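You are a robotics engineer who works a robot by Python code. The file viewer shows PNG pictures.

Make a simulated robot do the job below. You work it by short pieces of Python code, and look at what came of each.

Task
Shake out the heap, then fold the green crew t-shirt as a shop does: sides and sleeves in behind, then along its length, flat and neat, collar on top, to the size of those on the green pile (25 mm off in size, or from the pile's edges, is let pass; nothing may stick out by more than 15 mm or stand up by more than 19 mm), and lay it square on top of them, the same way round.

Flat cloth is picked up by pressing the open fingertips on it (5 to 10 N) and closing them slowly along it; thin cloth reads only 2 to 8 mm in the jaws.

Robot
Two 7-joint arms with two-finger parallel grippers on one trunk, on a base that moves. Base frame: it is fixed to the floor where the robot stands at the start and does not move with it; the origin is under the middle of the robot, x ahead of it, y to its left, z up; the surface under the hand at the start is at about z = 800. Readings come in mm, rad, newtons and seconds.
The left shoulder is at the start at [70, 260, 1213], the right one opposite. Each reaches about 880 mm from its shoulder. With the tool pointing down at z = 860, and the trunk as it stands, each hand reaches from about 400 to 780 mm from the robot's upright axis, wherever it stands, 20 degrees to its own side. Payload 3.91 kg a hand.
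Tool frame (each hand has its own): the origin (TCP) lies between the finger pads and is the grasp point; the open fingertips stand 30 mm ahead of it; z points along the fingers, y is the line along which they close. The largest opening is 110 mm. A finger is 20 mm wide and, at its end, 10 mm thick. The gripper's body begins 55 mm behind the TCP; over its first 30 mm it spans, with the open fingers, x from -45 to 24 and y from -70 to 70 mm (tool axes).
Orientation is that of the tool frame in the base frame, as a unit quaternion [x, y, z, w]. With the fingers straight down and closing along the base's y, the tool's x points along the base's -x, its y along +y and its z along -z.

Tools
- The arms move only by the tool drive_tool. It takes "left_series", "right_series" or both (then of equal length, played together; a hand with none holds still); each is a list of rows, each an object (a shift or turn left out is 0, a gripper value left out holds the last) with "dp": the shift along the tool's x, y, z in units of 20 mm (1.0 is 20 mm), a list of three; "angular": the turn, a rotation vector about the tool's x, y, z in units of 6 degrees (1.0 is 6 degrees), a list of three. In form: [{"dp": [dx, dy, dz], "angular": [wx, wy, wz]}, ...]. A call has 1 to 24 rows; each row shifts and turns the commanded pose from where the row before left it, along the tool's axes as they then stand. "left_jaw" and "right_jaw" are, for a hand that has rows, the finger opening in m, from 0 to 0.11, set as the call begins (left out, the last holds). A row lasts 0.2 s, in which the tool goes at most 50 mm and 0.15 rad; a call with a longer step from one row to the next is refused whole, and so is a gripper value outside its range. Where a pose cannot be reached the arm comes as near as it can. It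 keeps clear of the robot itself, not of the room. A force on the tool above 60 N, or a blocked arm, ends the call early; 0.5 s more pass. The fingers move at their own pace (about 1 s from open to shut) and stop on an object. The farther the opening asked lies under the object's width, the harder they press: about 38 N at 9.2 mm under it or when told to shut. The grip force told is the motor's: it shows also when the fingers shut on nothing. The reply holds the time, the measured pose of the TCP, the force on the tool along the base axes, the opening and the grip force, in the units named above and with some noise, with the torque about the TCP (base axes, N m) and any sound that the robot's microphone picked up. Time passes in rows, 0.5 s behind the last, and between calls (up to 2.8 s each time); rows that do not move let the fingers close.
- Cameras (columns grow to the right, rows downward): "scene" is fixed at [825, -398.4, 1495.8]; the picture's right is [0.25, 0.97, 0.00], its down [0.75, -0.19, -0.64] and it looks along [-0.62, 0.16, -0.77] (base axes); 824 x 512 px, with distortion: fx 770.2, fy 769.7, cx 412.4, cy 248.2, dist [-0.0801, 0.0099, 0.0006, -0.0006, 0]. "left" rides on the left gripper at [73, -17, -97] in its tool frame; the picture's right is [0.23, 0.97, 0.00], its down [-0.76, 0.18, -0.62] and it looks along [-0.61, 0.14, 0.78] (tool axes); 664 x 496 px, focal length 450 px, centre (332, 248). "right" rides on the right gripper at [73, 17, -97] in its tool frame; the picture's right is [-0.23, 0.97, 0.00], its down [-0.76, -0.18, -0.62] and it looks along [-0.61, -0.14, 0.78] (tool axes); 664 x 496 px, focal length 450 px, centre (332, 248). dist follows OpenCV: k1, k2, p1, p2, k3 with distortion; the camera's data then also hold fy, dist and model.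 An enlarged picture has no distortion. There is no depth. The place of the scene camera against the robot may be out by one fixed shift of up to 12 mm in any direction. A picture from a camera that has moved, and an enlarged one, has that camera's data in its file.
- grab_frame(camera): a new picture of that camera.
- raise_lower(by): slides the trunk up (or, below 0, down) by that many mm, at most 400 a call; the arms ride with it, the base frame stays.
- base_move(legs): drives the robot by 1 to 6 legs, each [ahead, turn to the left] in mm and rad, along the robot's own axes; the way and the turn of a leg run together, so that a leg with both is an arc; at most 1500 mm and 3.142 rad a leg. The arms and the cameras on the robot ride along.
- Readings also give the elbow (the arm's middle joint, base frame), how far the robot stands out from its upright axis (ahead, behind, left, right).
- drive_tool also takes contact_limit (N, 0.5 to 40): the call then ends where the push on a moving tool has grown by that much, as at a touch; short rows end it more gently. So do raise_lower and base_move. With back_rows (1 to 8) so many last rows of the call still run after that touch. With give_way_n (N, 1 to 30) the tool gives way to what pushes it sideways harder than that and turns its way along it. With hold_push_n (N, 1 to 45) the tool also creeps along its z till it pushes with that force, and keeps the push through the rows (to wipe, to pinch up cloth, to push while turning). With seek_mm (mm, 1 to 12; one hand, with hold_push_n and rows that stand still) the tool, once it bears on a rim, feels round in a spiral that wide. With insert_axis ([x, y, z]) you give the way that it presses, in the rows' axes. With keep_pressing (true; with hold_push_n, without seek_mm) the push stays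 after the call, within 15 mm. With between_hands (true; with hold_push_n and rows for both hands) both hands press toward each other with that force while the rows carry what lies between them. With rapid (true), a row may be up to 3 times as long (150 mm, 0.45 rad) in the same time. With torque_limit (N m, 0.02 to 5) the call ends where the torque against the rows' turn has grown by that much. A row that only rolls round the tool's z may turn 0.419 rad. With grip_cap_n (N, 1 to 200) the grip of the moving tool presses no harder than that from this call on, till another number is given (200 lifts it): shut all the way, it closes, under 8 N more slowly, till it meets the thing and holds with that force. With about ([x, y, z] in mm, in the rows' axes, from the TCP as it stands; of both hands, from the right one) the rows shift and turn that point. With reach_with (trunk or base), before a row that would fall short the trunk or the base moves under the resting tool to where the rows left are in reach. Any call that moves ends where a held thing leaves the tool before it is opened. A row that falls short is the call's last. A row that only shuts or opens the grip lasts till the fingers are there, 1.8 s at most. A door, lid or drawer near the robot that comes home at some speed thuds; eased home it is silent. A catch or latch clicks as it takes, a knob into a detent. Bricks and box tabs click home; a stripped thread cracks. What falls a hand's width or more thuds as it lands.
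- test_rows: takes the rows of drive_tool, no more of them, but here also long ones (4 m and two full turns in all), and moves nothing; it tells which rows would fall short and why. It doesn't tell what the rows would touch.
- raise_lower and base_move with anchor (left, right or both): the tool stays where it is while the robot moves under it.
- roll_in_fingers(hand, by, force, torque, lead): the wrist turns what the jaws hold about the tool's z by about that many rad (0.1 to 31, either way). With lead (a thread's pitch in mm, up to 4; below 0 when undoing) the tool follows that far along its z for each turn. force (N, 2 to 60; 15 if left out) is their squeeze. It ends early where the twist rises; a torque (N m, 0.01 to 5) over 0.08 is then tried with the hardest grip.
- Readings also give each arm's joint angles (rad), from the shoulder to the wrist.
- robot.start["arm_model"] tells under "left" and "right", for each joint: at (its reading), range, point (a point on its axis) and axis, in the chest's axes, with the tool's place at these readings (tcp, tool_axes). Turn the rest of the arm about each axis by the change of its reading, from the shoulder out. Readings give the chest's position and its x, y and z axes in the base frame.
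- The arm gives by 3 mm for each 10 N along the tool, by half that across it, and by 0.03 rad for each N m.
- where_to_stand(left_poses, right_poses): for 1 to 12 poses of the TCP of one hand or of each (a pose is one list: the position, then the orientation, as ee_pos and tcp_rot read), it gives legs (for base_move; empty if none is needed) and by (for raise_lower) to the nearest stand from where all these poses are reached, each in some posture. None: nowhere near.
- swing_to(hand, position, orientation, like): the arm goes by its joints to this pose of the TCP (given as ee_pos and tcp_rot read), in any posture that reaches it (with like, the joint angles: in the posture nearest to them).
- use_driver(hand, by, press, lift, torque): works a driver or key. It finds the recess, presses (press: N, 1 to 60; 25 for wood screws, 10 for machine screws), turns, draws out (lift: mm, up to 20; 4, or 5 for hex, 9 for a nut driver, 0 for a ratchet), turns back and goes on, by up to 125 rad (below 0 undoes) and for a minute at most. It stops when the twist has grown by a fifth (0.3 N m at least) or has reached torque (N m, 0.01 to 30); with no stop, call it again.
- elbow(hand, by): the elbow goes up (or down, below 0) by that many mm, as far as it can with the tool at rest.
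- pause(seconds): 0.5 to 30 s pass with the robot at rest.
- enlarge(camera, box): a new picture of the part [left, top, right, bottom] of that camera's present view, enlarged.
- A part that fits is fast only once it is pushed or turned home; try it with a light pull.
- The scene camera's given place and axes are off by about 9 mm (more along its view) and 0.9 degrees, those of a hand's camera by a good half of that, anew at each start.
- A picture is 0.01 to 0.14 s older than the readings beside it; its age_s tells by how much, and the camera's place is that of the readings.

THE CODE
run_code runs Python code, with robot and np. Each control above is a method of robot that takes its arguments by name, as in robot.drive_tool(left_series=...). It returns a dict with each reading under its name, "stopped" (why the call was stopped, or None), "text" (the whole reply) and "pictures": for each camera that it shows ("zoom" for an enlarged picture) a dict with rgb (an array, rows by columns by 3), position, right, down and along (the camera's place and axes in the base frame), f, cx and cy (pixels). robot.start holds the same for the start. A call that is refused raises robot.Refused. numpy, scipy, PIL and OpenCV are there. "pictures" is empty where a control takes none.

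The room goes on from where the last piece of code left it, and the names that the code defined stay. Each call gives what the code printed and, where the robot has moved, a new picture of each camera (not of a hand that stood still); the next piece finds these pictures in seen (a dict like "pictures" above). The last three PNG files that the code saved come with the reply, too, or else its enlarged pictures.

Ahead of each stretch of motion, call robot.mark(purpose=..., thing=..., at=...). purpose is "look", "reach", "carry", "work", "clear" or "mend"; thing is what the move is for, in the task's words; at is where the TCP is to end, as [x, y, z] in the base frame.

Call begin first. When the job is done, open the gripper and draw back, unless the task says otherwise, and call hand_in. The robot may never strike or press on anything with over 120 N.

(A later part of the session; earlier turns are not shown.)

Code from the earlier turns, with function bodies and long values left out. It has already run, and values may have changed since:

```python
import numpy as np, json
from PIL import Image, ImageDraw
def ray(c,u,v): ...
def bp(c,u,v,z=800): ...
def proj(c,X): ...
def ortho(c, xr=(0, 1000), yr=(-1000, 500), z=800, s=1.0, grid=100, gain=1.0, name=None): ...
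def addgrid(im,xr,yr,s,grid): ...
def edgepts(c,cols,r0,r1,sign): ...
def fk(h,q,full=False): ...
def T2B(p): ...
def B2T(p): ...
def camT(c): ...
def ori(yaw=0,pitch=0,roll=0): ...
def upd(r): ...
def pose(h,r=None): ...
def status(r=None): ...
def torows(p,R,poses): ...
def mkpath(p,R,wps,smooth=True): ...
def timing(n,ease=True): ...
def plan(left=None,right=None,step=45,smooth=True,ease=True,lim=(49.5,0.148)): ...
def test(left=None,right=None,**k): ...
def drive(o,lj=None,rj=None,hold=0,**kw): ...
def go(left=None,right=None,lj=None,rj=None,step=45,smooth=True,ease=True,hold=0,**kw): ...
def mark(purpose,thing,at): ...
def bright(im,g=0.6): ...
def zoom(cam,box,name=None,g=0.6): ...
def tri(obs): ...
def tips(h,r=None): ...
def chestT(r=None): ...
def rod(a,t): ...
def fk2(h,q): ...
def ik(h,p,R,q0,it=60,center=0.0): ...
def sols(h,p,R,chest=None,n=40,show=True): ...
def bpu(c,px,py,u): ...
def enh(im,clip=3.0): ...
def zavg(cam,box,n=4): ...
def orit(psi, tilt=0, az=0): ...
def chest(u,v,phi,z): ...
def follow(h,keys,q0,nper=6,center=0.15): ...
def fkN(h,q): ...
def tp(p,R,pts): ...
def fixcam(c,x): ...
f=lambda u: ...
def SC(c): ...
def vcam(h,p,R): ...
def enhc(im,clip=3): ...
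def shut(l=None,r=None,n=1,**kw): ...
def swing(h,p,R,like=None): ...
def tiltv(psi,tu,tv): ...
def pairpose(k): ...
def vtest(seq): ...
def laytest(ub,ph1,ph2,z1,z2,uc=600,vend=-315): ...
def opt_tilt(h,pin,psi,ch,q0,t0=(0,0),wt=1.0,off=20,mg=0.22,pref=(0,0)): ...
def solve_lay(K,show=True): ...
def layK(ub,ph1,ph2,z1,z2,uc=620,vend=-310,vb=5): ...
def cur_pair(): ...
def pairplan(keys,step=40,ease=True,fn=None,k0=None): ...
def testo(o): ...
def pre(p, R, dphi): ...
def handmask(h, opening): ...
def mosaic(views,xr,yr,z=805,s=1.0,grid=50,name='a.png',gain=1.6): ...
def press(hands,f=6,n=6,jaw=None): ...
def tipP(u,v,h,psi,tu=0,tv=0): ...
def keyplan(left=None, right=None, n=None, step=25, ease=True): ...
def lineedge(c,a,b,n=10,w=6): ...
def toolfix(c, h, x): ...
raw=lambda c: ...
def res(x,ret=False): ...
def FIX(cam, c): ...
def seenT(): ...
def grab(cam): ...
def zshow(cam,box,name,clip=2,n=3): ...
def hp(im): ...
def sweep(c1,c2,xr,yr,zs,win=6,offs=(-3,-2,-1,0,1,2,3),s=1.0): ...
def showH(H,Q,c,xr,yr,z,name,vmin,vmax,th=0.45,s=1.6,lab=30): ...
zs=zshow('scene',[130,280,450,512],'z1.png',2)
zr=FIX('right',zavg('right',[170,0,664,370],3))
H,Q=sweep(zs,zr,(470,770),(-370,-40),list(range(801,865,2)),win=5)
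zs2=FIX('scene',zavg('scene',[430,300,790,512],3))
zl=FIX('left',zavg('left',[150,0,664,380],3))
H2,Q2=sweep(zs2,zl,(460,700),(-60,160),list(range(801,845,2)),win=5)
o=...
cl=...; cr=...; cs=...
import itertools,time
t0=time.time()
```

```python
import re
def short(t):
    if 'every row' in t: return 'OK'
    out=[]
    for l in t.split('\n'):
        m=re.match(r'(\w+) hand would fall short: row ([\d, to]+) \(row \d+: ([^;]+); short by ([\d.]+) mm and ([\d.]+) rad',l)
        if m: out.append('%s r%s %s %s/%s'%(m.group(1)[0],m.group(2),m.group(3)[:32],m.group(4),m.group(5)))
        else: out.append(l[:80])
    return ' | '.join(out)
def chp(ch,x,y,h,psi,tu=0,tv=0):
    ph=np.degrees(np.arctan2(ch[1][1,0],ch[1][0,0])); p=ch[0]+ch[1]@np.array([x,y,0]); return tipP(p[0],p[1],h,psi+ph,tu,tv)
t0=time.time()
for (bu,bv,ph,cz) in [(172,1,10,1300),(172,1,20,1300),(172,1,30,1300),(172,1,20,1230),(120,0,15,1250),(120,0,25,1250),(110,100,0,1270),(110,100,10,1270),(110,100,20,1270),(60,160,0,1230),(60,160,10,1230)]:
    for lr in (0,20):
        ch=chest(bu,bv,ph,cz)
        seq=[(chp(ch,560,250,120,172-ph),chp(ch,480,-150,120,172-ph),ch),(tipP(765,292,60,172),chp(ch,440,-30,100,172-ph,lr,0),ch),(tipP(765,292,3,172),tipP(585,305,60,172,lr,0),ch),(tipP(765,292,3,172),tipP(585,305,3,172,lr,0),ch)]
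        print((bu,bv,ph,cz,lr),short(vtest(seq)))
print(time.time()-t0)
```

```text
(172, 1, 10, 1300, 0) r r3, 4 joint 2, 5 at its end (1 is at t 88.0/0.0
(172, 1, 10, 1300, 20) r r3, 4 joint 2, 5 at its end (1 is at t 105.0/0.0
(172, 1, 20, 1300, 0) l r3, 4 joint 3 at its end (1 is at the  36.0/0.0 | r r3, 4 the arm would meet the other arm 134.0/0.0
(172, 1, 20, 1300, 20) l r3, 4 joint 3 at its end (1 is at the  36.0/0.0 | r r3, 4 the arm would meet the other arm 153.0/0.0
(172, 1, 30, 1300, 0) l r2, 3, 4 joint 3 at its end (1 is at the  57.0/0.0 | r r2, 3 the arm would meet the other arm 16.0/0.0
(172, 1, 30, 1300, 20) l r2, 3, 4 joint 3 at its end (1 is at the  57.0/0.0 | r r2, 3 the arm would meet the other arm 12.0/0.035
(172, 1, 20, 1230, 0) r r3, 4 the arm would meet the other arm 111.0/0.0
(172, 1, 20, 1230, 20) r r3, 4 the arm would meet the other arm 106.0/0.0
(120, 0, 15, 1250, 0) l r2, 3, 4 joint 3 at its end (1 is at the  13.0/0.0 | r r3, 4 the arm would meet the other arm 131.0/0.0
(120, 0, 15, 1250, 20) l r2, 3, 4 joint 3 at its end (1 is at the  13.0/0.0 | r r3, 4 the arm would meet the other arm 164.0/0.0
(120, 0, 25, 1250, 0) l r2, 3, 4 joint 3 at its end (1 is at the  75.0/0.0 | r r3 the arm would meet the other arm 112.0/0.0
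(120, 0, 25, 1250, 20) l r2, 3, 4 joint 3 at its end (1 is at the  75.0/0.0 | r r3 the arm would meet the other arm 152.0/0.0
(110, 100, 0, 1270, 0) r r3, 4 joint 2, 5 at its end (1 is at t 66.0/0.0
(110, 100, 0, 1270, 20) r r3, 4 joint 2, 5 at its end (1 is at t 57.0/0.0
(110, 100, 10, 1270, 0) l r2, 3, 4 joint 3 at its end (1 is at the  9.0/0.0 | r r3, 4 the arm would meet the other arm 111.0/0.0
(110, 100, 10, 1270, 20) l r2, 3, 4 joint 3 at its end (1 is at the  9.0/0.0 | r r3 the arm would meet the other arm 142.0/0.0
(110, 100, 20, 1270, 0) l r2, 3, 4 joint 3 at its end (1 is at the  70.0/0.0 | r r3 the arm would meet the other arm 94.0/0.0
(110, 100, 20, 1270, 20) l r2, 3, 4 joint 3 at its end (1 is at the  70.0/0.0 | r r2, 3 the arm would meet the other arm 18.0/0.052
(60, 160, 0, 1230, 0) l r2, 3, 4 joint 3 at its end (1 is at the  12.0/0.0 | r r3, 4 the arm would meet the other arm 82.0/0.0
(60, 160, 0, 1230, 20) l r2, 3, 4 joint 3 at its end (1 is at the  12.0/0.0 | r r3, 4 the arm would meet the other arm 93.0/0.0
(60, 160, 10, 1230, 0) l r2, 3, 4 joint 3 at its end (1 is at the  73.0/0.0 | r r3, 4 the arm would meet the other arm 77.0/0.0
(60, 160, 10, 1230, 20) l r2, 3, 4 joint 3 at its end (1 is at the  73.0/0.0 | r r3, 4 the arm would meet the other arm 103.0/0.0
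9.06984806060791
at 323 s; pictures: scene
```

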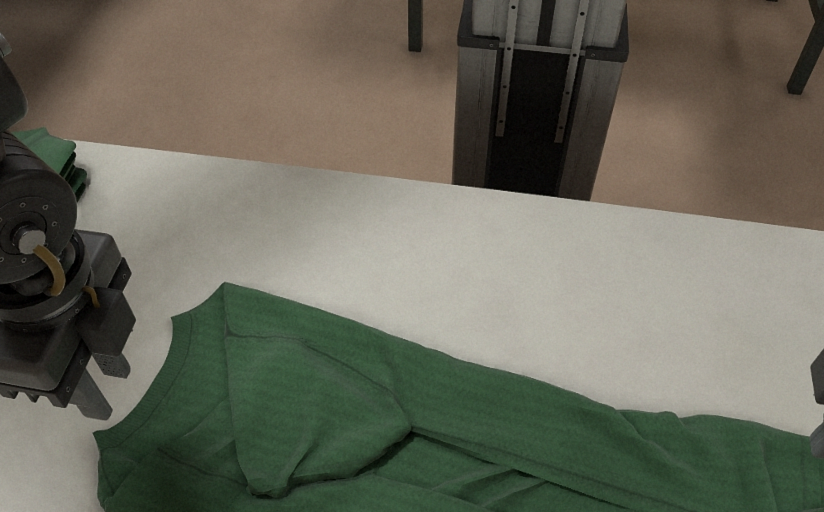

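```python
t0=time.time()
for (bu,bv,ph,cz) in [(172,1,15,1260),(172,1,20,1260),(172,1,25,1230),(172,1,30,1200),(210,15,20,1260),(210,15,28,1260)]:
    ch=chest(bu,bv,ph,cz); w=chp(ch,440,-100,120,172-ph)
    for tv in (-30,-50):
        L1=tipP(765,292,3,172); L2=tipP(765,292,18,172,0,tv)
        seq=[(chp(ch,560,250,120,172-ph),chp(ch,480,-150,120,172-ph),ch),(tipP(765,292,60,172),w,ch),(L1,w,ch),(L2,w,ch),(L2,tipP(585,305,60,172),ch),(L2,tipP(585,305,3,172),ch)]
        print('Lfirst',(bu,bv,ph,cz,tv),short(vtest(seq)))
    wl=chp(ch,600,330,140,172-ph)
    for tu,tv in ((0,35),(20,40),(0,55)):
        R1=tipP(585,305,3,172); R2=tipP(585,305,18,172,tu,tv)
        seq=[(wl,chp(ch,480,-150,120,172-ph),ch),(wl,tipP(585,305,60,172),ch),(wl,R1,ch),(wl,R2,ch),(tipP(765,292,60,172),R2,ch),(tipP(765,292,3,172),R2,ch)]
        print('Rfirst',(bu,bv,ph,cz,tu,tv),short(vtest(seq)))
print(time.time()-t0)
```

```text
Lfirst (172, 1, 15, 1260, -30) r r5, 6 joint 2, 5 at its end (1 is at t 50.0/0.0
Lfirst (172, 1, 15, 1260, -50) r r5, 6 joint 2, 5 at its end (1 is at t 50.0/0.0
Rfirst (172, 1, 15, 1260, 0, 35) r r2, 3, 4 joint 2, 5 at its end (1 is at t 50.0/0.0
Rfirst (172, 1, 15, 1260, 20, 40) r r2, 3, 4 joint 2, 5 at its end (1 is at t 50.0/0.0
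Rfirst (172, 1, 15, 1260, 0, 55) r r2, 3, 4 joint 2, 5 at its end (1 is at t 50.0/0.0
Lfirst (172, 1, 20, 1260, -30) r r5, 6 the arm would meet the other arm 43.0/0.0
Lfirst (172, 1, 20, 1260, -50) l r4, 5, 6 joint 3 at its end (1 is at the  6.0/0.209 | r r5, 6 joint 2, 5 at its end (1 is at t 13.0/0.0
Rfirst (172, 1, 20, 1260, 0, 35) r r2, 3 joint 2 at its end (1 is at the  15.0/0.0
Rfirst (172, 1, 20, 1260, 20, 40) r r2, 3 joint 2 at its end (1 is at the  15.0/0.0
Rfirst (172, 1, 20, 1260, 0, 55) r r2, 3 joint 2 at its end (1 is at the  15.0/0.0
Lfirst (172, 1, 25, 1230, -30) l r2, 3, 4, 5, 6 joint 3 at its end (1 is at the  6.0/0.0 | r r5, 6 the arm would meet the other arm 33.0/0.0
Lfirst (172, 1, 25, 1230, -50) l r2, 3, 4, 5, 6 joint 3 at its end (1 is at the  6.0/0.0 | r r5, 6 the arm would meet the other arm 12.0/0.0
Rfirst (172, 1, 25, 1230, 0, 35) l r5, 6 joint 3 at its end (1 is at the  6.0/0.0
Rfirst (172, 1, 25, 1230, 20, 40) l r5, 6 joint 3 at its end (1 is at the  6.0/0.0
Rfirst (172, 1, 25, 1230, 0, 55) l r5, 6 joint 3 at its end (1 is at the  6.0/0.0
Lfirst (172, 1, 30, 1200, -30) l r2, 3, 4, 5, 6 joint 2, 3 at its end (1 is at t 31.0/0.0 | r r5 the arm would meet the other arm 71.0/0.0
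Lfirst (172, 1, 30, 1200, -50) l r2, 3, 4, 5, 6 joint 2, 3 at its end (1 is at t 31.0/0.0 | r r5, 6 the arm would meet the other arm 30.0/0.0
Rfirst (172, 1, 30, 1200, 0, 35) l r5, 6 joint 2, 3 at its end (1 is at t 37.0/0.0
Rfirst (172, 1, 30, 1200, 20, 40) l r5, 6 joint 2, 3 at its end (1 is at t 37.0/0.0
Rfirst (172, 1, 30, 1200, 0, 55) l r5, 6 joint 2, 3 at its end (1 is at t 37.0/0.0
Lfirst (210, 15, 20, 1260, -30) r r6 joint 2, 5 at its end (1 is at t 47.0/0.0
Lfirst (210, 15, 20, 1260, -50) r r6 joint 2, 5 at its end (1 is at t 47.0/0.0
Rfirst (210, 15, 20, 1260, 0, 35) r r3 joint 2, 5 at its end (1 is at t 47.0/0.0
Rfirst (210, 15, 20, 1260, 20, 40) r r3 joint 2, 5 at its end (1 is at t 47.0/0.0
Rfirst (210, 15, 20, 1260, 0, 55) r r3 joint 2, 5 at its end (1 is at t 47.0/0.0
Lfirst (210, 15, 28, 1260, -30) r r5, 6 the arm would meet the other arm 22.0/0.0
Lfirst (210, 15, 28, 1260, -50) l r4, 5, 6 joint 3 at its end (1 is at the  6.0/0.175
Rfirst (210, 15, 28, 1260, 0, 35) OK
Rfirst (210, 15, 28, 1260, 20, 40) OK
Rfirst (210, 15, 28, 1260, 0, 55) OK
7.627730846405029
at 323 s; pictures: scene
```

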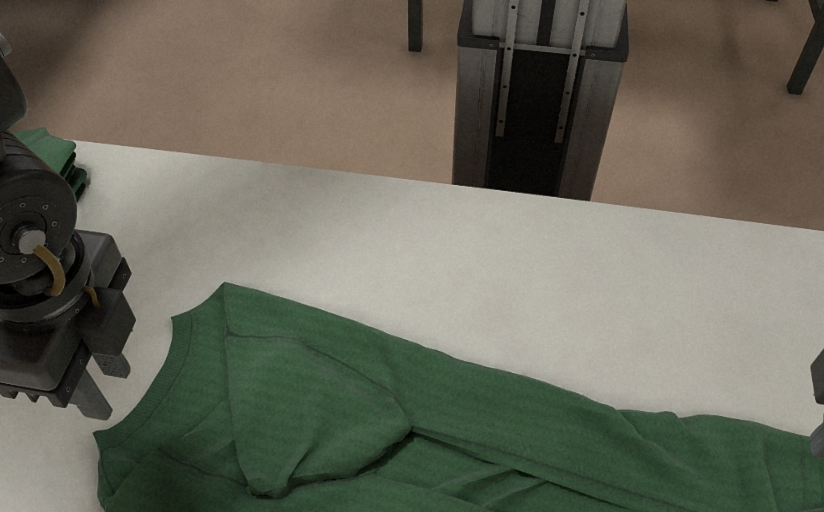

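```python
AX=np.radians(9.5); O=np.array([590.,-360.]); ea=np.array([np.sin(AX),np.cos(AX)]); eb=np.array([np.cos(AX),-np.sin(AX)])
def ab(a,b): return O+a*ea+b*eb
def foldseq(bu,bv,p1,p2,cz,cz2,lt,rt,hd=171,iturn=3):
    ch=chest(bu,bv,p1,cz); wl=chp(ch,600,330,140,hd-p1)
    R1=tipP(585,305,3,hd); R2=tipP(585,305,18,hd,*rt[0])
    seq=[(wl,chp(ch,480,-150,120,hd-p1),ch),(wl,tipP(585,305,60,hd),ch),(wl,R1,ch),(wl,R2,ch),(tipP(765,292,3,hd,*lt[0]),R2,ch)]
    P=[(606,90,-16),(520,190,-10),(410,250,-4),(290,260,0),(200,220,0),(120,122,0),(64,35,0)]
    for i,(s,h,db) in enumerate(P):
        l=tipP(*ab(s,91+db),h,hd,*lt[i+1]); r=tipP(*ab(s,-91+db),h,hd,*rt[i+1]); seq.append((l,r,ch))
        if i+1==iturn:
            for t in (0.33,0.67,1): ch=chest(bu,bv,p1+(p2-p1)*t,cz+(cz2-cz)*t); seq.append((l,r,ch))
    return seq
t0=time.time()
lt=[(6,0),(8,-20),(10,-35),(10,-40),(10,-35),(8,-25),(5,-10),(5,0)]
for rt in ([(0,35)]*8,[(0,35)]*2+[(-10,45)]*4+[(0,35)]*2):
  for (bu,bv,p1,p2,cz,cz2) in [(172,1,24,-25,1250,1250),(172,1,24,-20,1250,1350),(190,8,26,-25,1270,1270),(190,8,26,-20,1270,1380),(210,15,28,-25,1300,1300)]:
    print((bu,bv,p1,p2,cz,cz2),rt[3],short(vtest(foldseq(bu,bv,p1,p2,cz,cz2,lt,rt))))
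print(time.time()-t0)
```

```text
(172, 1, 24, -25, 1250, 1250) (0, 35) l r15 joint 2 at its end (1 is at the  9.0/0.017 | r r8 joint 4 at its end (1 is at the  27.0/0.0
(172, 1, 24, -20, 1250, 1350) (0, 35) l r15 joint 2 at its end (1 is at the  59.0/0.087 | r r8 joint 4 at its end (1 is at the  27.0/0.0
(190, 8, 26, -25, 1270, 1270) (0, 35) l r15 joint 2 at its end (1 is at the  14.0/0.017 | r r8, 9 joint 4 at its end (1 is at the  60.0/0.0
(190, 8, 26, -20, 1270, 1380) (0, 35) l r15 joint 2 at its end (1 is at the  67.0/0.105 | r r8, 9 joint 4 at its end (1 is at the  60.0/0.0
(210, 15, 28, -25, 1300, 1300) (0, 35) l r15 joint 2 at its end (1 is at the  21.0/0.035 | r r8, 9 joint 4 at its end (1 is at the  82.0/0.0
(172, 1, 24, -25, 1250, 1250) (-10, 45) l r15 joint 2 at its end (1 is at the  9.0/0.017
(172, 1, 24, -20, 1250, 1350) (-10, 45) l r15 joint 2 at its end (1 is at the  59.0/0.087
(190, 8, 26, -25, 1270, 1270) (-10, 45) l r15 joint 2 at its end (1 is at the  14.0/0.017 | r r8 joint 4 at its end (1 is at the  34.0/0.0
(190, 8, 26, -20, 1270, 1380) (-10, 45) l r15 joint 2 at its end (1 is at the  67.0/0.105 | r r8 joint 4 at its end (1 is at the  34.0/0.0
(210, 15, 28, -25, 1300, 1300) (-10, 45) l r15 joint 2 at its end (1 is at the  21.0/0.035 | r r8, 9 joint 4 at its end (1 is at the  59.0/0.0
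8.448922634124756
at 323 s; pictures: scene
```

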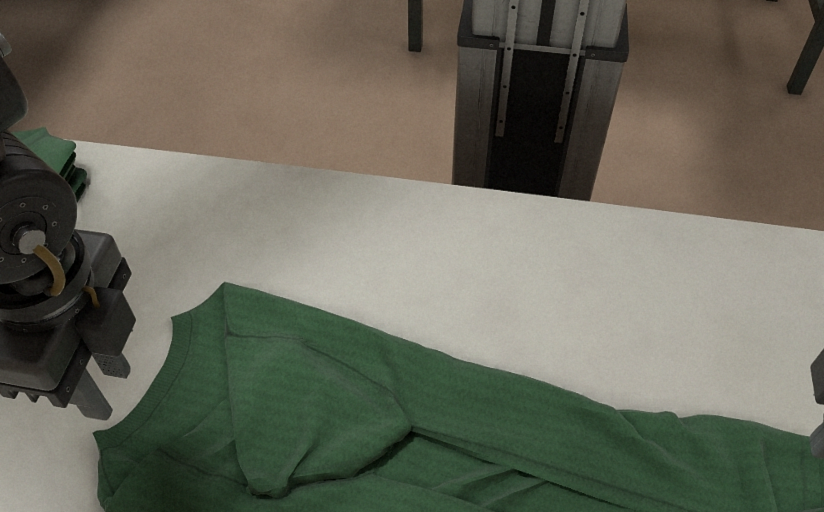

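```python
rt=[(0,35)]*2+[(-10,45)]*4+[(0,35)]*2
for p2 in (-30,-35,-40):
    seq=foldseq(172,1,24,p2,1250,1250,lt,rt); ch=seq[-1][2]
    seq+=[(tipP(*ab(45,100),60,171),tipP(*ab(45,-100),60,171),ch),(tipP(*ab(45,100),4,171),tipP(*ab(45,-100),4,171),ch)]
    print(p2,short(vtest(seq)))
zs=zshow('scene',[150,270,560,512],'z1.png',2)
zr=FIX('right',zavg('right',[170,0,664,370],3))
H,Q=sweep(zs,zr,(460,760),(-340,-10),list(range(801,865,2)),win=5)
showH(H,Q,zs,(460,760),(-340,-10),820,'H.png',801,851,s=2.0,lab=20)
Image.fromarray(enhc(zr['rgb'],2)).save('z3.png')
```

```text
-30 l r17 joint 2, 3 at its end (1 is at t 10.0/0.0
-35 OK
-40 OK
offset 1 score 0.42 parallax 1.08
at 323 s; pictures: scene, z1.png, H.png, z3.png
```

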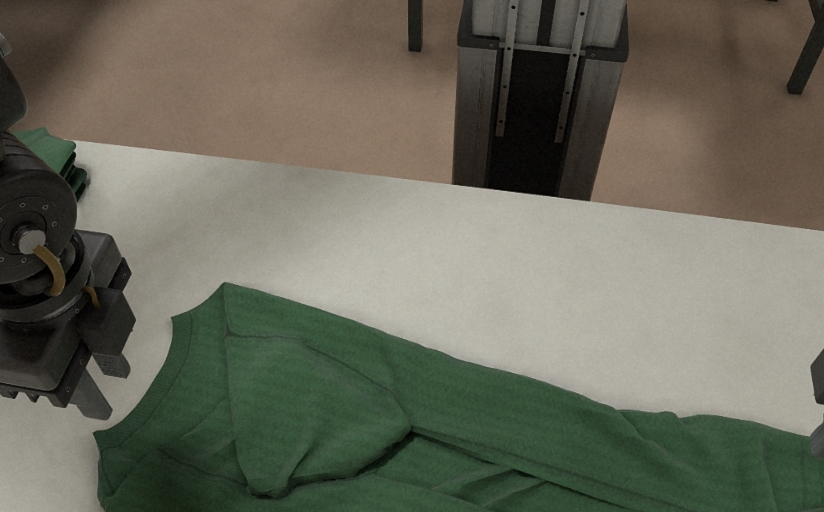

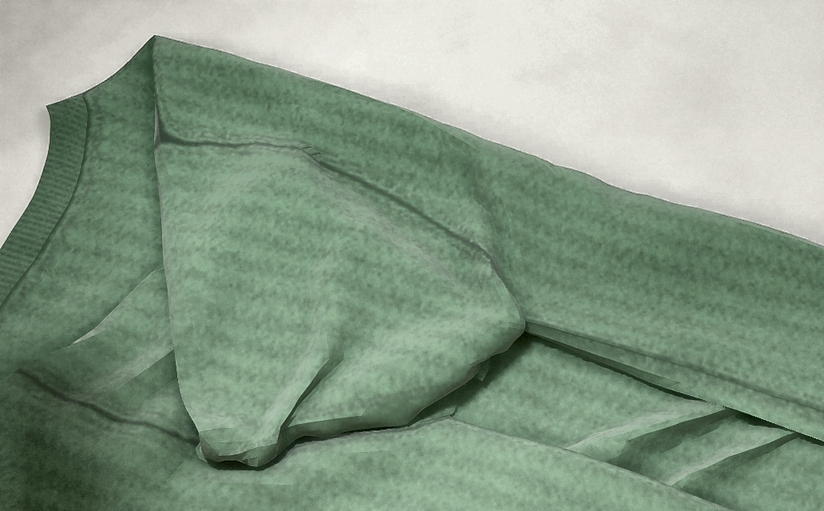

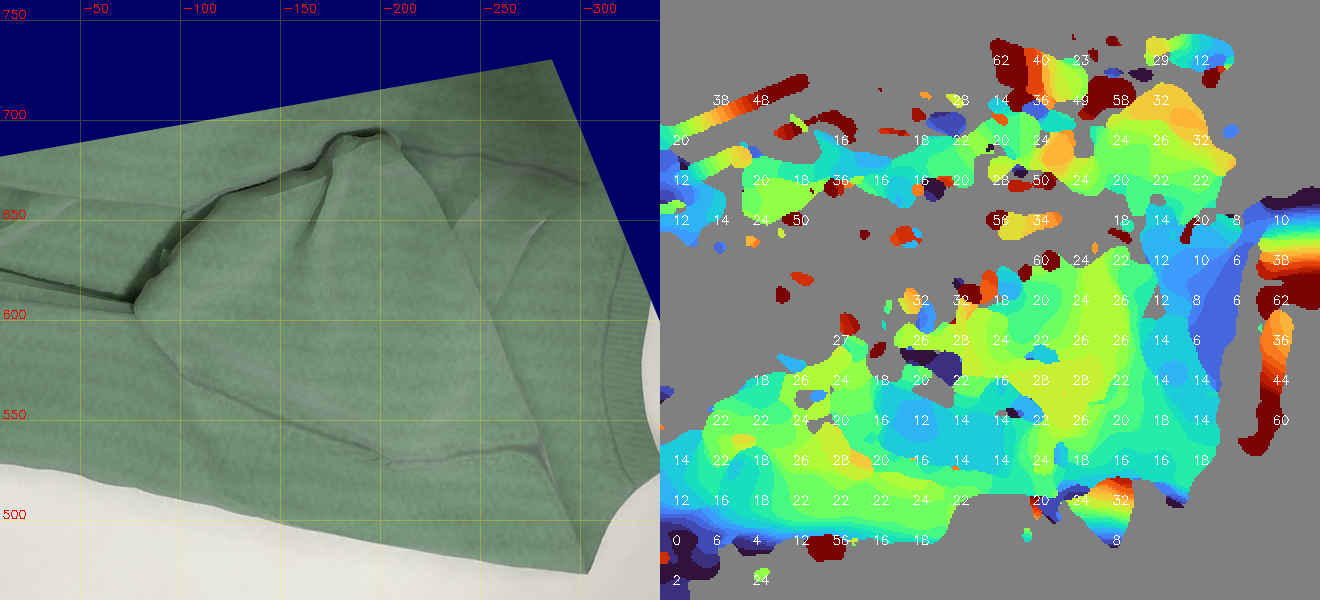

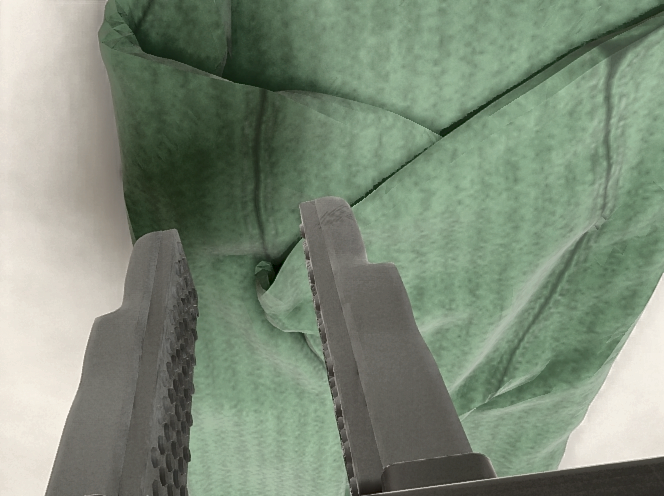

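```python
ch=chest(172,1,24,1250)
for wl in [(780,400,140,171,8,-10),(760,420,140,171,8,-20),(740,440,140,171,8,-20),(700,470,140,171,8,-10)]:
    W=tipP(*wl)
    seq=[(tipP(619,255,120,270),chp(ch,590,-300,150,90-24+22),ch),(W,tipP(620,100,130,140),ch),(W,tipP(585,305,80,171),ch),(W,tipP(585,305,3,171),ch),(W,tipP(585,305,18,171,0,35),ch),(tipP(765,292,70,171,6,0),tipP(585,305,18,171,0,35),ch),(tipP(765,292,3,171,3,0),tipP(585,305,18,171,0,35),ch)]
    print(wl,short(vtest(seq)))
```

```text
(780, 400, 140, 171, 8, -10) OK
(760, 420, 140, 171, 8, -20) OK
(740, 440, 140, 171, 8, -20) OK
(700, 470, 140, 171, 8, -10) OK
at 323 s; pictures: scene
```

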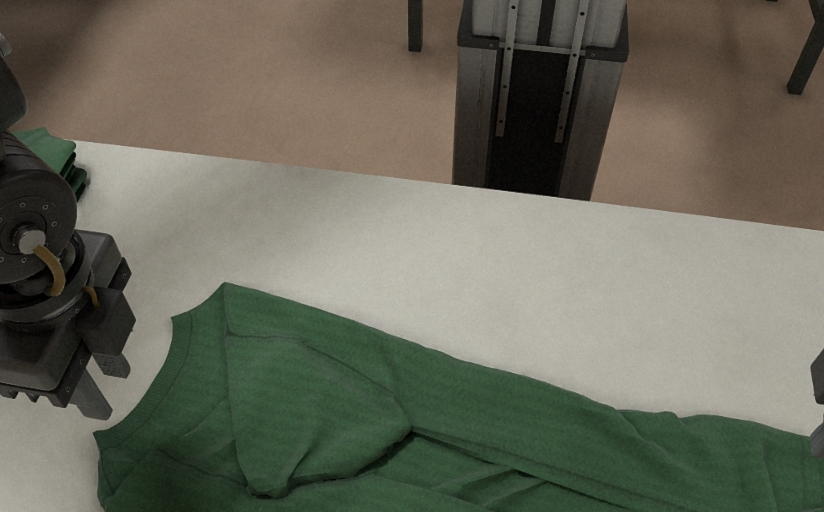

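```python
mark('reach','hem corners of the green t-shirt',(585,305,835))
upd(robot.raise_lower(by=-136,anchor='both'))
upd(robot.base_move(legs=[[0,float(np.radians(22.6))]],anchor='left'))
status()
o=keyplan(left=[(700,350,135,220,4,-5),(775,400,140,171,8,-10)],right=[(650,110,130,145),(585,290,95,171)],step=40)
if testo(o):
    drive(o,lj=40,rj=40)
    status()
    cs=grab('scene'); cl=grab('left'); cr=grab('right')
    Image.fromarray(np.hstack([enhc(cl['rgb'],2),enhc(cr['rgb'],2)])).save('h.png')
    mosaic([(cr,'right',40),(cl,'left',40),(cs,None,0)],(480,860),(100,420),z=808,s=2.2,name='m.png');
```

```text
t 329.6 stopped None
  left [620.7 254.2 951.4] z [-0.01  0.01 -1.  ] y [ 1.    0.01 -0.01] open 0.0 grip 29.3 F [ 0.4 -0.1  0.1] q [ 1.71  0.08 -1.94  1.59 -1.22  0.14  1.1 ] elb [ 477.  423. 1295.]
  right [757.2 -81.5 981.4] z [-0. -0. -1.] y [-0.92 -0.39  0.  ] open 26.0 grip 0.1 F [ 0.1  0.2 -0.2] q [ 1.8   0.74 -1.96  1.88 -1.3   0.09  1.13] elb [ 704. -302. 1308.]
  base [173.6   1.4] 23.5 chest z 1251.3
14 rows: every row is in reach
t 332.8 stopped None
  left [770.7 405.1 971.6] z [ 0.14 -0.17 -0.97] y [-0.17 -0.97  0.15] open 40.0 grip 0.0 F [ 0.3 -0.3  0. ] q [ 1.7   0.03 -2.29  0.74 -0.88  0.7  -1.19] elb [ 483.  410. 1280.]
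  right [584.8 290.2 927.3] z [ 0.  0. -1.] y [-0.16 -0.99 -0.  ] open 40.0 grip 0.1 F [-0.2 -0.2  0.1] q [ 1.69 -0.32 -2.03  1.24 -1.13  0.26  0.59] elb [ 603.   67. 1279.]
  base [173.6   1.4] 23.5 chest z 1251.4
at 333 s; pictures: scene, right, left, h.png, m.png
```

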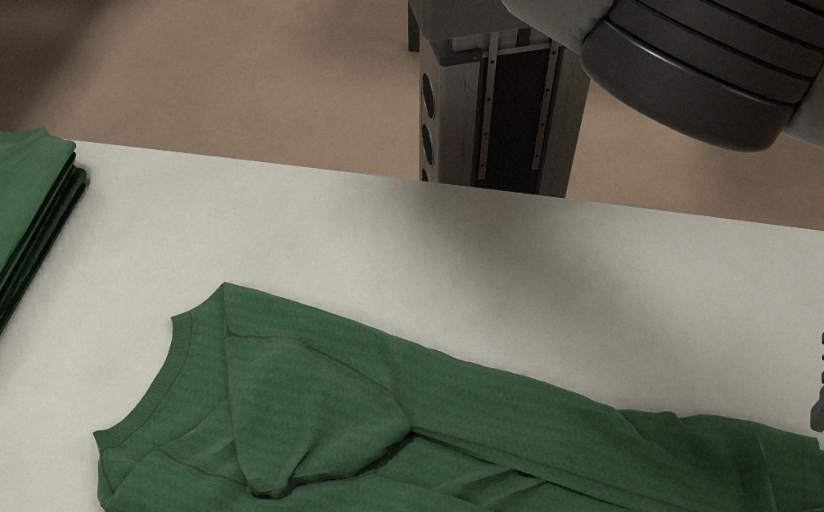

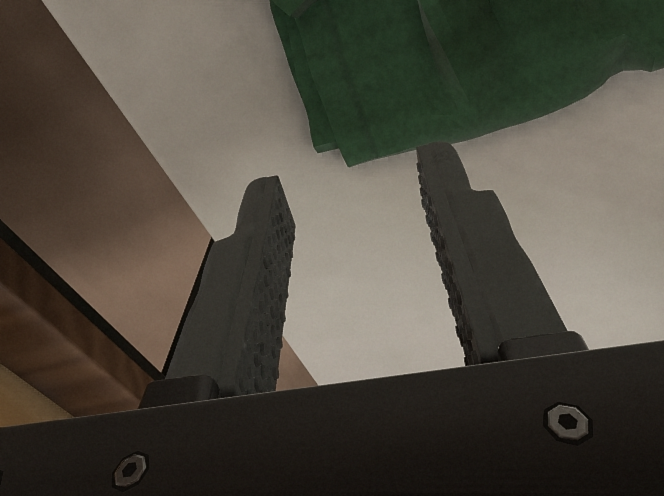

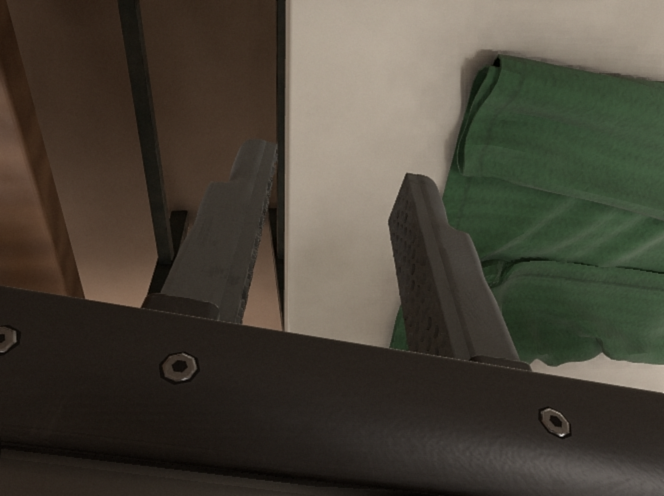

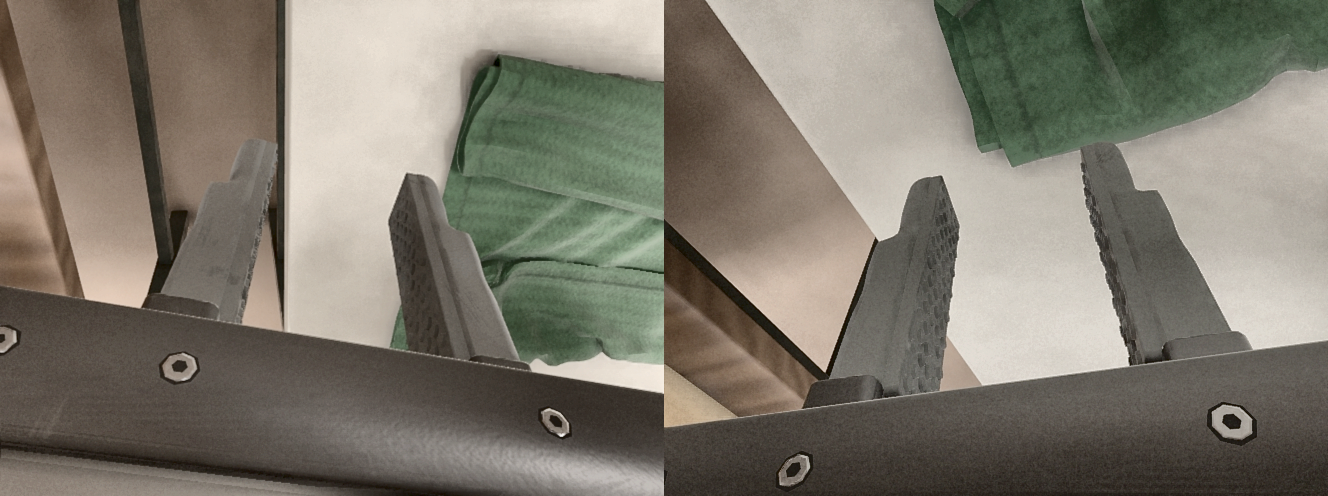

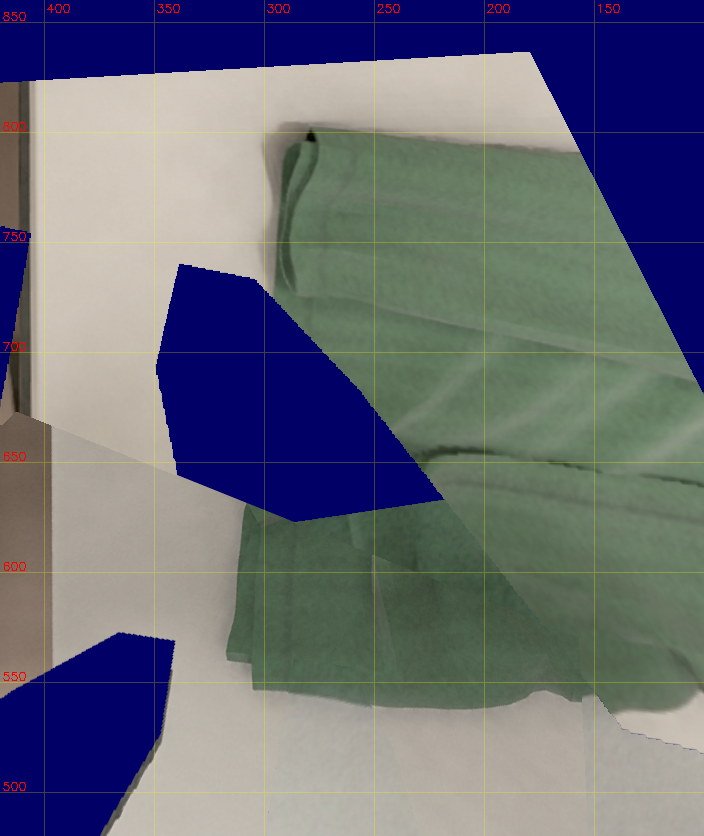

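```python
o=keyplan(right=[(590,303,40,175,0,-4),(590,303,8,175,0,-4)],step=22)
if testo(o):
    drive(o,rj=38)
    press(['right'],f=9,n=4)
    print(pose('right')[0].round(1))
    a=grab('right')
    press(['right'],f=9,n=6,jaw=0)
    status()
    b=grab('right')
    Image.fromarray(np.hstack([enhc(a['rgb'],2),enhc(b['rgb'],2)])).save('h.png')
```

```text
5 rows: right hand would fall short: row 3 (row 3: joint 2, 5 at its end (1 is at the shoulder); short by 11.0 mm and 0.017 rad; the last pose is in reach with the trunk moved by -100.0 mm; with reach_with the robot looks for a place from which the rows are in reach)
at 333 s; pictures: scene
```

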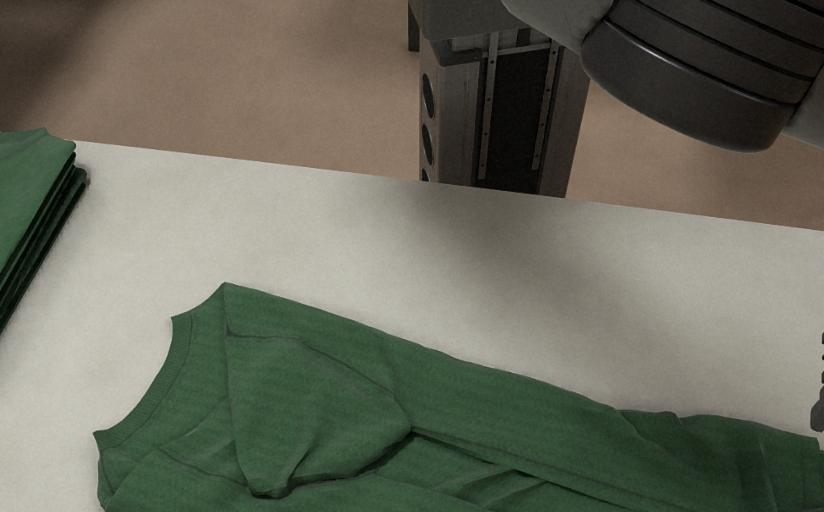

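```python
for u,tu,tv in [(590,0,0),(590,0,-2),(590,-6,-2),(590,-6,-4),(590,-10,-4),(590,6,-2),(600,-8,-4),(590,-14,-4)]:
    o=keyplan(right=[(u,303,40,175,tu,tv),(u,303,2,175,tu,tv)],step=22)
    print((u,tu,tv),short(robot.test_rows(right_series=o['right'])['text']))
```

```text
(590, 0, 0) OK
(590, 0, -2) OK
(590, -6, -2) r r4 joint 2 at its end (1 is at the  9.0/0.0
(590, -6, -4) r r3, 4 joint 2 at its end (1 is at the  18.0/0.017
(590, -10, -4) r r3, 5 joint 2 at its end (1 is at the  23.0/0.035
(590, 6, -2) OK
(600, -8, -4) r r3, 5 joint 2 at its end (1 is at the  23.0/0.035
(590, -14, -4) r r3, 4, 5 joint 2 at its end (1 is at the  21.0/0.052
at 333 s; pictures: scene
```

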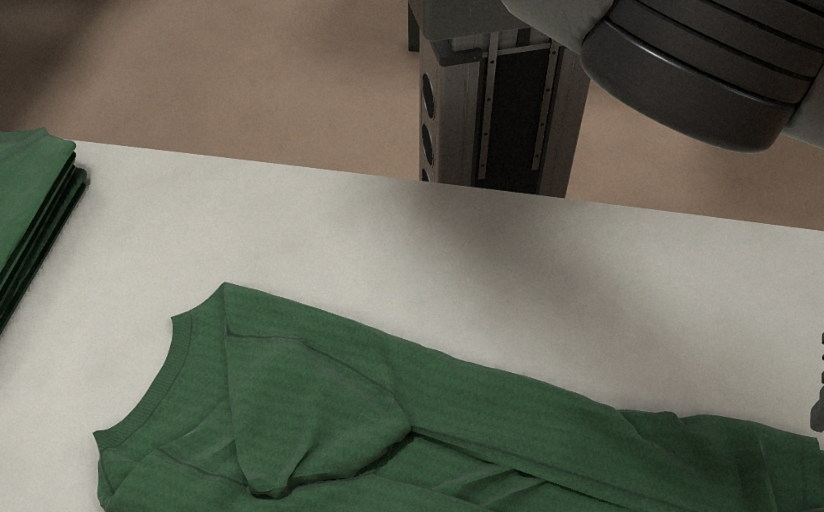

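```python
for tu,tv in [(3,-3),(5,-3),(2,-2),(0,-2)]:
    if short(robot.test_rows(right_series=keyplan(right=[(590,303,40,175,tu,tv),(590,303,-3,175,tu,tv)],step=22)['right'])['text'])=='OK': break
print(tu,tv)
o=keyplan(right=[(590,303,40,175,tu,tv),(590,303,8,175,tu,tv)],step=22)
drive(o,rj=37)
press(['right'],f=9,n=4)
print(pose('right')[0].round(1))
a=grab('right')
press(['right'],f=9,n=6,jaw=0)
status()
b=grab('right')
Image.fromarray(np.hstack([enhc(a['rgb'],2),enhc(b['rgb'],2)])).save('h.png')
```

```text
0 -2
[589.8 302.7 833.3]
t 337.4 stopped None
  left [770.2 404.5 972.3] z [ 0.14 -0.17 -0.97] y [-0.17 -0.97  0.15] open 40.0 grip 0.0 F [ 0.1 -0.3  0.1] q [ 1.7   0.03 -2.29  0.74 -0.88  0.7  -1.19] elb [ 483.  410. 1281.]
  right [589.7 301.9 833.9] z [ 0.   -0.04 -1.  ] y [-0.09 -1.    0.04] open 2.8 grip 38.3 F [-0.6 -0.5  9.1] q [ 1.27 -0.41 -1.65  0.64 -1.42 -0.21 -0.01] elb [ 559.   87. 1150.]
  base [173.6   1.4] 23.5 chest z 1251.2
at 337 s; pictures: scene, right, h.png
```

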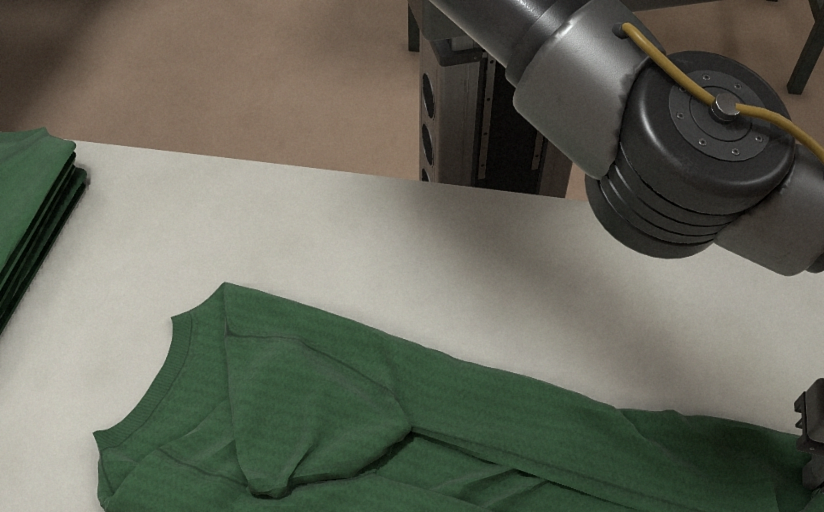

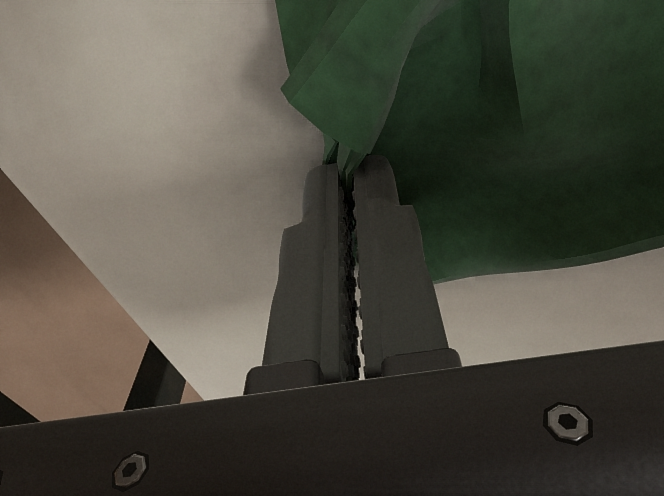

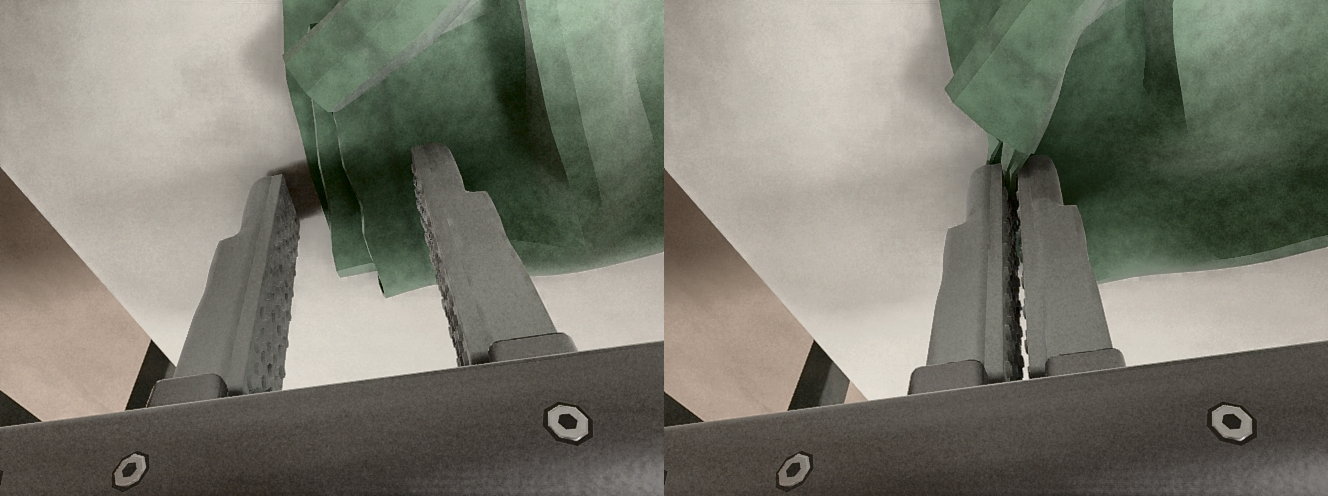

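```python
o=keyplan(left=[(774,385,125,171,7,-10),(770,340,100,173,5,-8),(762,284,50,175,3,-4)],right=[(589,302,16,175,0,8),(588,303,21,174,0,26),(587,304,22,173,0,36)],step=25)
if testo(o):
    drive(o,lj=37)
    status()
    cl=grab('left'); cr=grab('right')
    Image.fromarray(np.hstack([enhc(cl['rgb'],2),enhc(cr['rgb'],2)])).save('h.png')
    mosaic([(cl,'left',37)],(520,860),(150,380),z=808,s=2.4,name='m.png');
```

```text
9 rows: every row is in reach
t 339.7 stopped None
  left [760.3 285.7 880.8] z [ 0.05 -0.07 -1.  ] y [-0.09 -0.99  0.06] open 37.0 grip 0.1 F [ 0.3 -0.3 -0.2] q [ 1.54 -0.23 -2.32  0.64 -0.95  0.58 -0.98] elb [ 508.  316. 1219.]
  right [587.4 286.2 844.3] z [-0.    0.59 -0.81] y [-0.13 -0.8  -0.58] open 2.8 grip 38.0 F [-0.1  0.  -0.1] q [ 1.05  0.16 -1.48  1.57 -0.83 -0.54 -0.02] elb [ 654. -102. 1064.]
  base [173.6   1.4] 23.5 chest z 1251.3
at 340 s; pictures: scene, right, left, h.png, m.png
```

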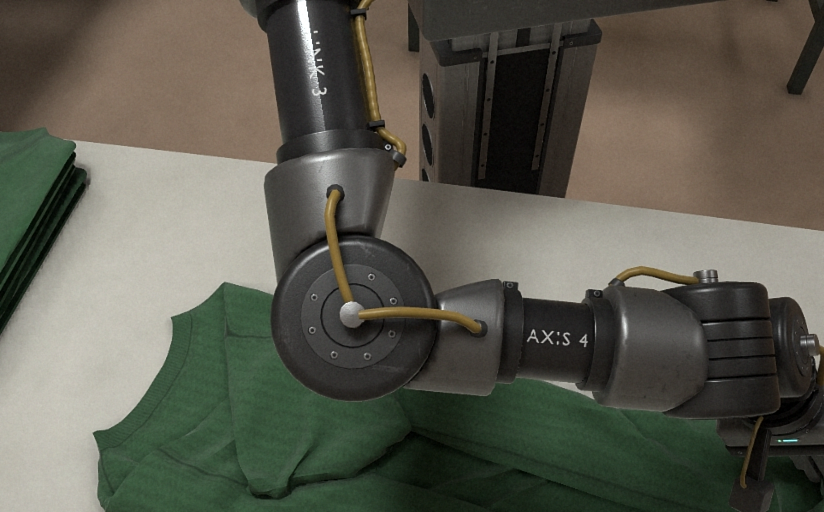

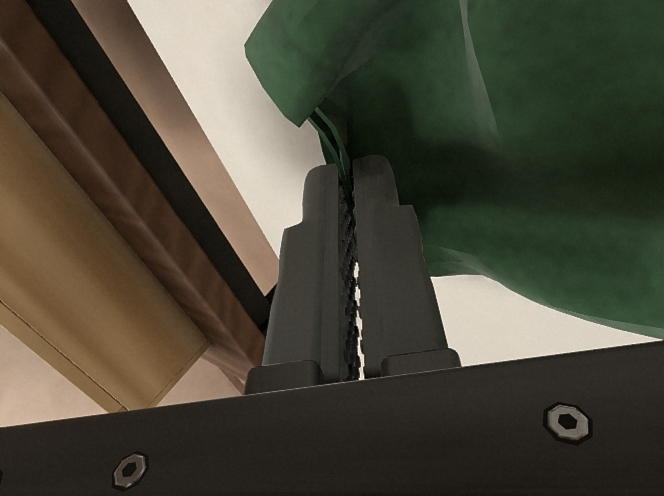

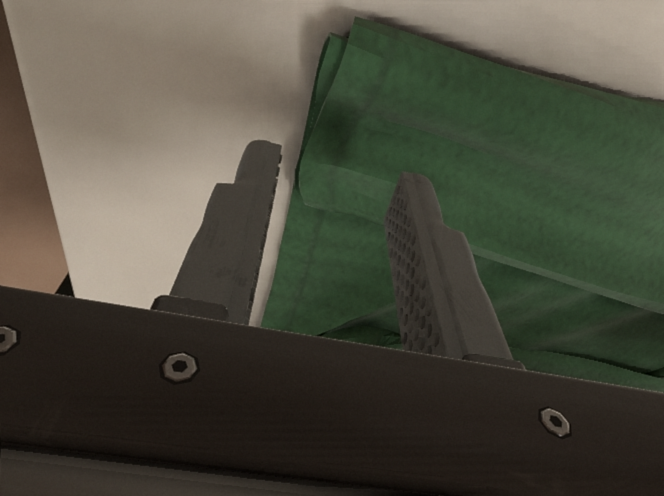

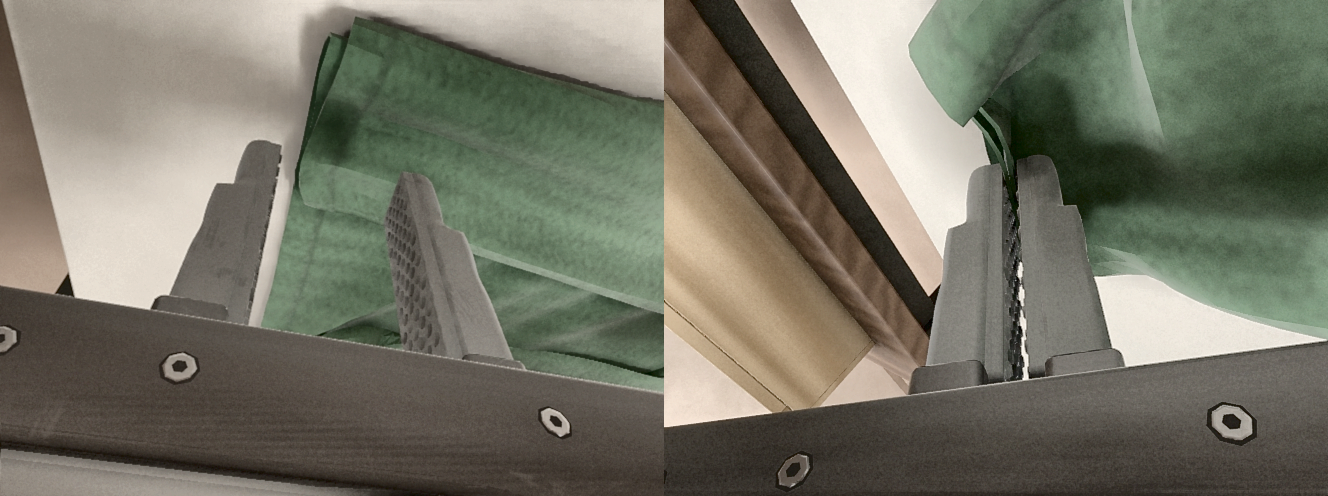

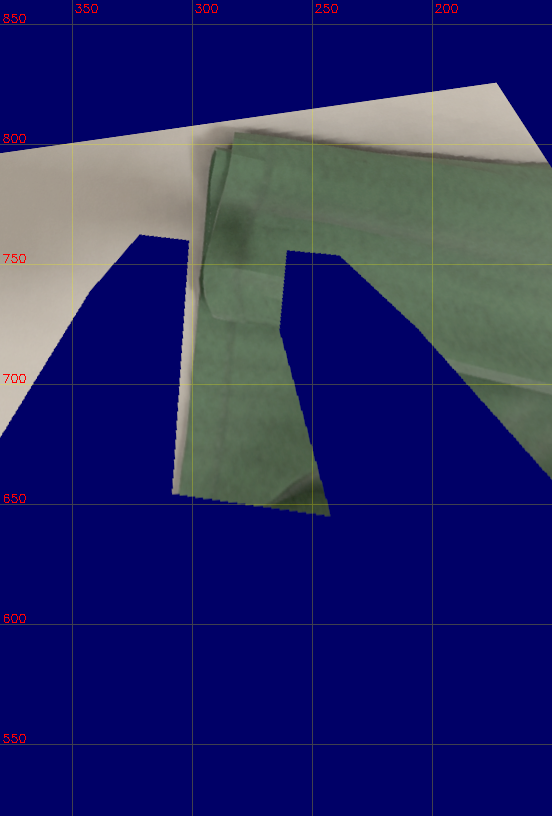

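```python
o=keyplan(left=[(763,285,8,175,2,-4)],step=18)
if testo(o):
    drive(o)
    press(['left'],f=9,n=4)
    print(pose('left')[0].round(1))
    a=grab('left')
    press(['left'],f=9,n=6,jaw=0)
    status()
    b=grab('left')
    Image.fromarray(np.hstack([enhc(a['rgb'],2),enhc(b['rgb'],2)])).save('h.png')
```

```text
3 rows: every row is in reach
[762.2 286.9 832.6]
t 343.7 stopped None
  left [762.8 285.7 833.8] z [ 0.04 -0.08 -1.  ] y [-0.09 -0.99  0.07] open 3.6 grip 37.7 F [ 0.7 -2.5  7.8] q [ 1.4  -0.32 -2.54  0.4  -0.82  0.75 -0.95] elb [ 502.  284. 1166.]
  right [586.9 285.7 845.3] z [-0.    0.59 -0.81] y [-0.13 -0.8  -0.58] open 2.8 grip 38.2 F [-0.1  0.6  0. ] q [ 1.05  0.16 -1.48  1.57 -0.84 -0.54 -0.02] elb [ 655. -101. 1065.]
  base [173.6   1.4] 23.5 chest z 1251.3
at 344 s; pictures: scene, left, h.png
```

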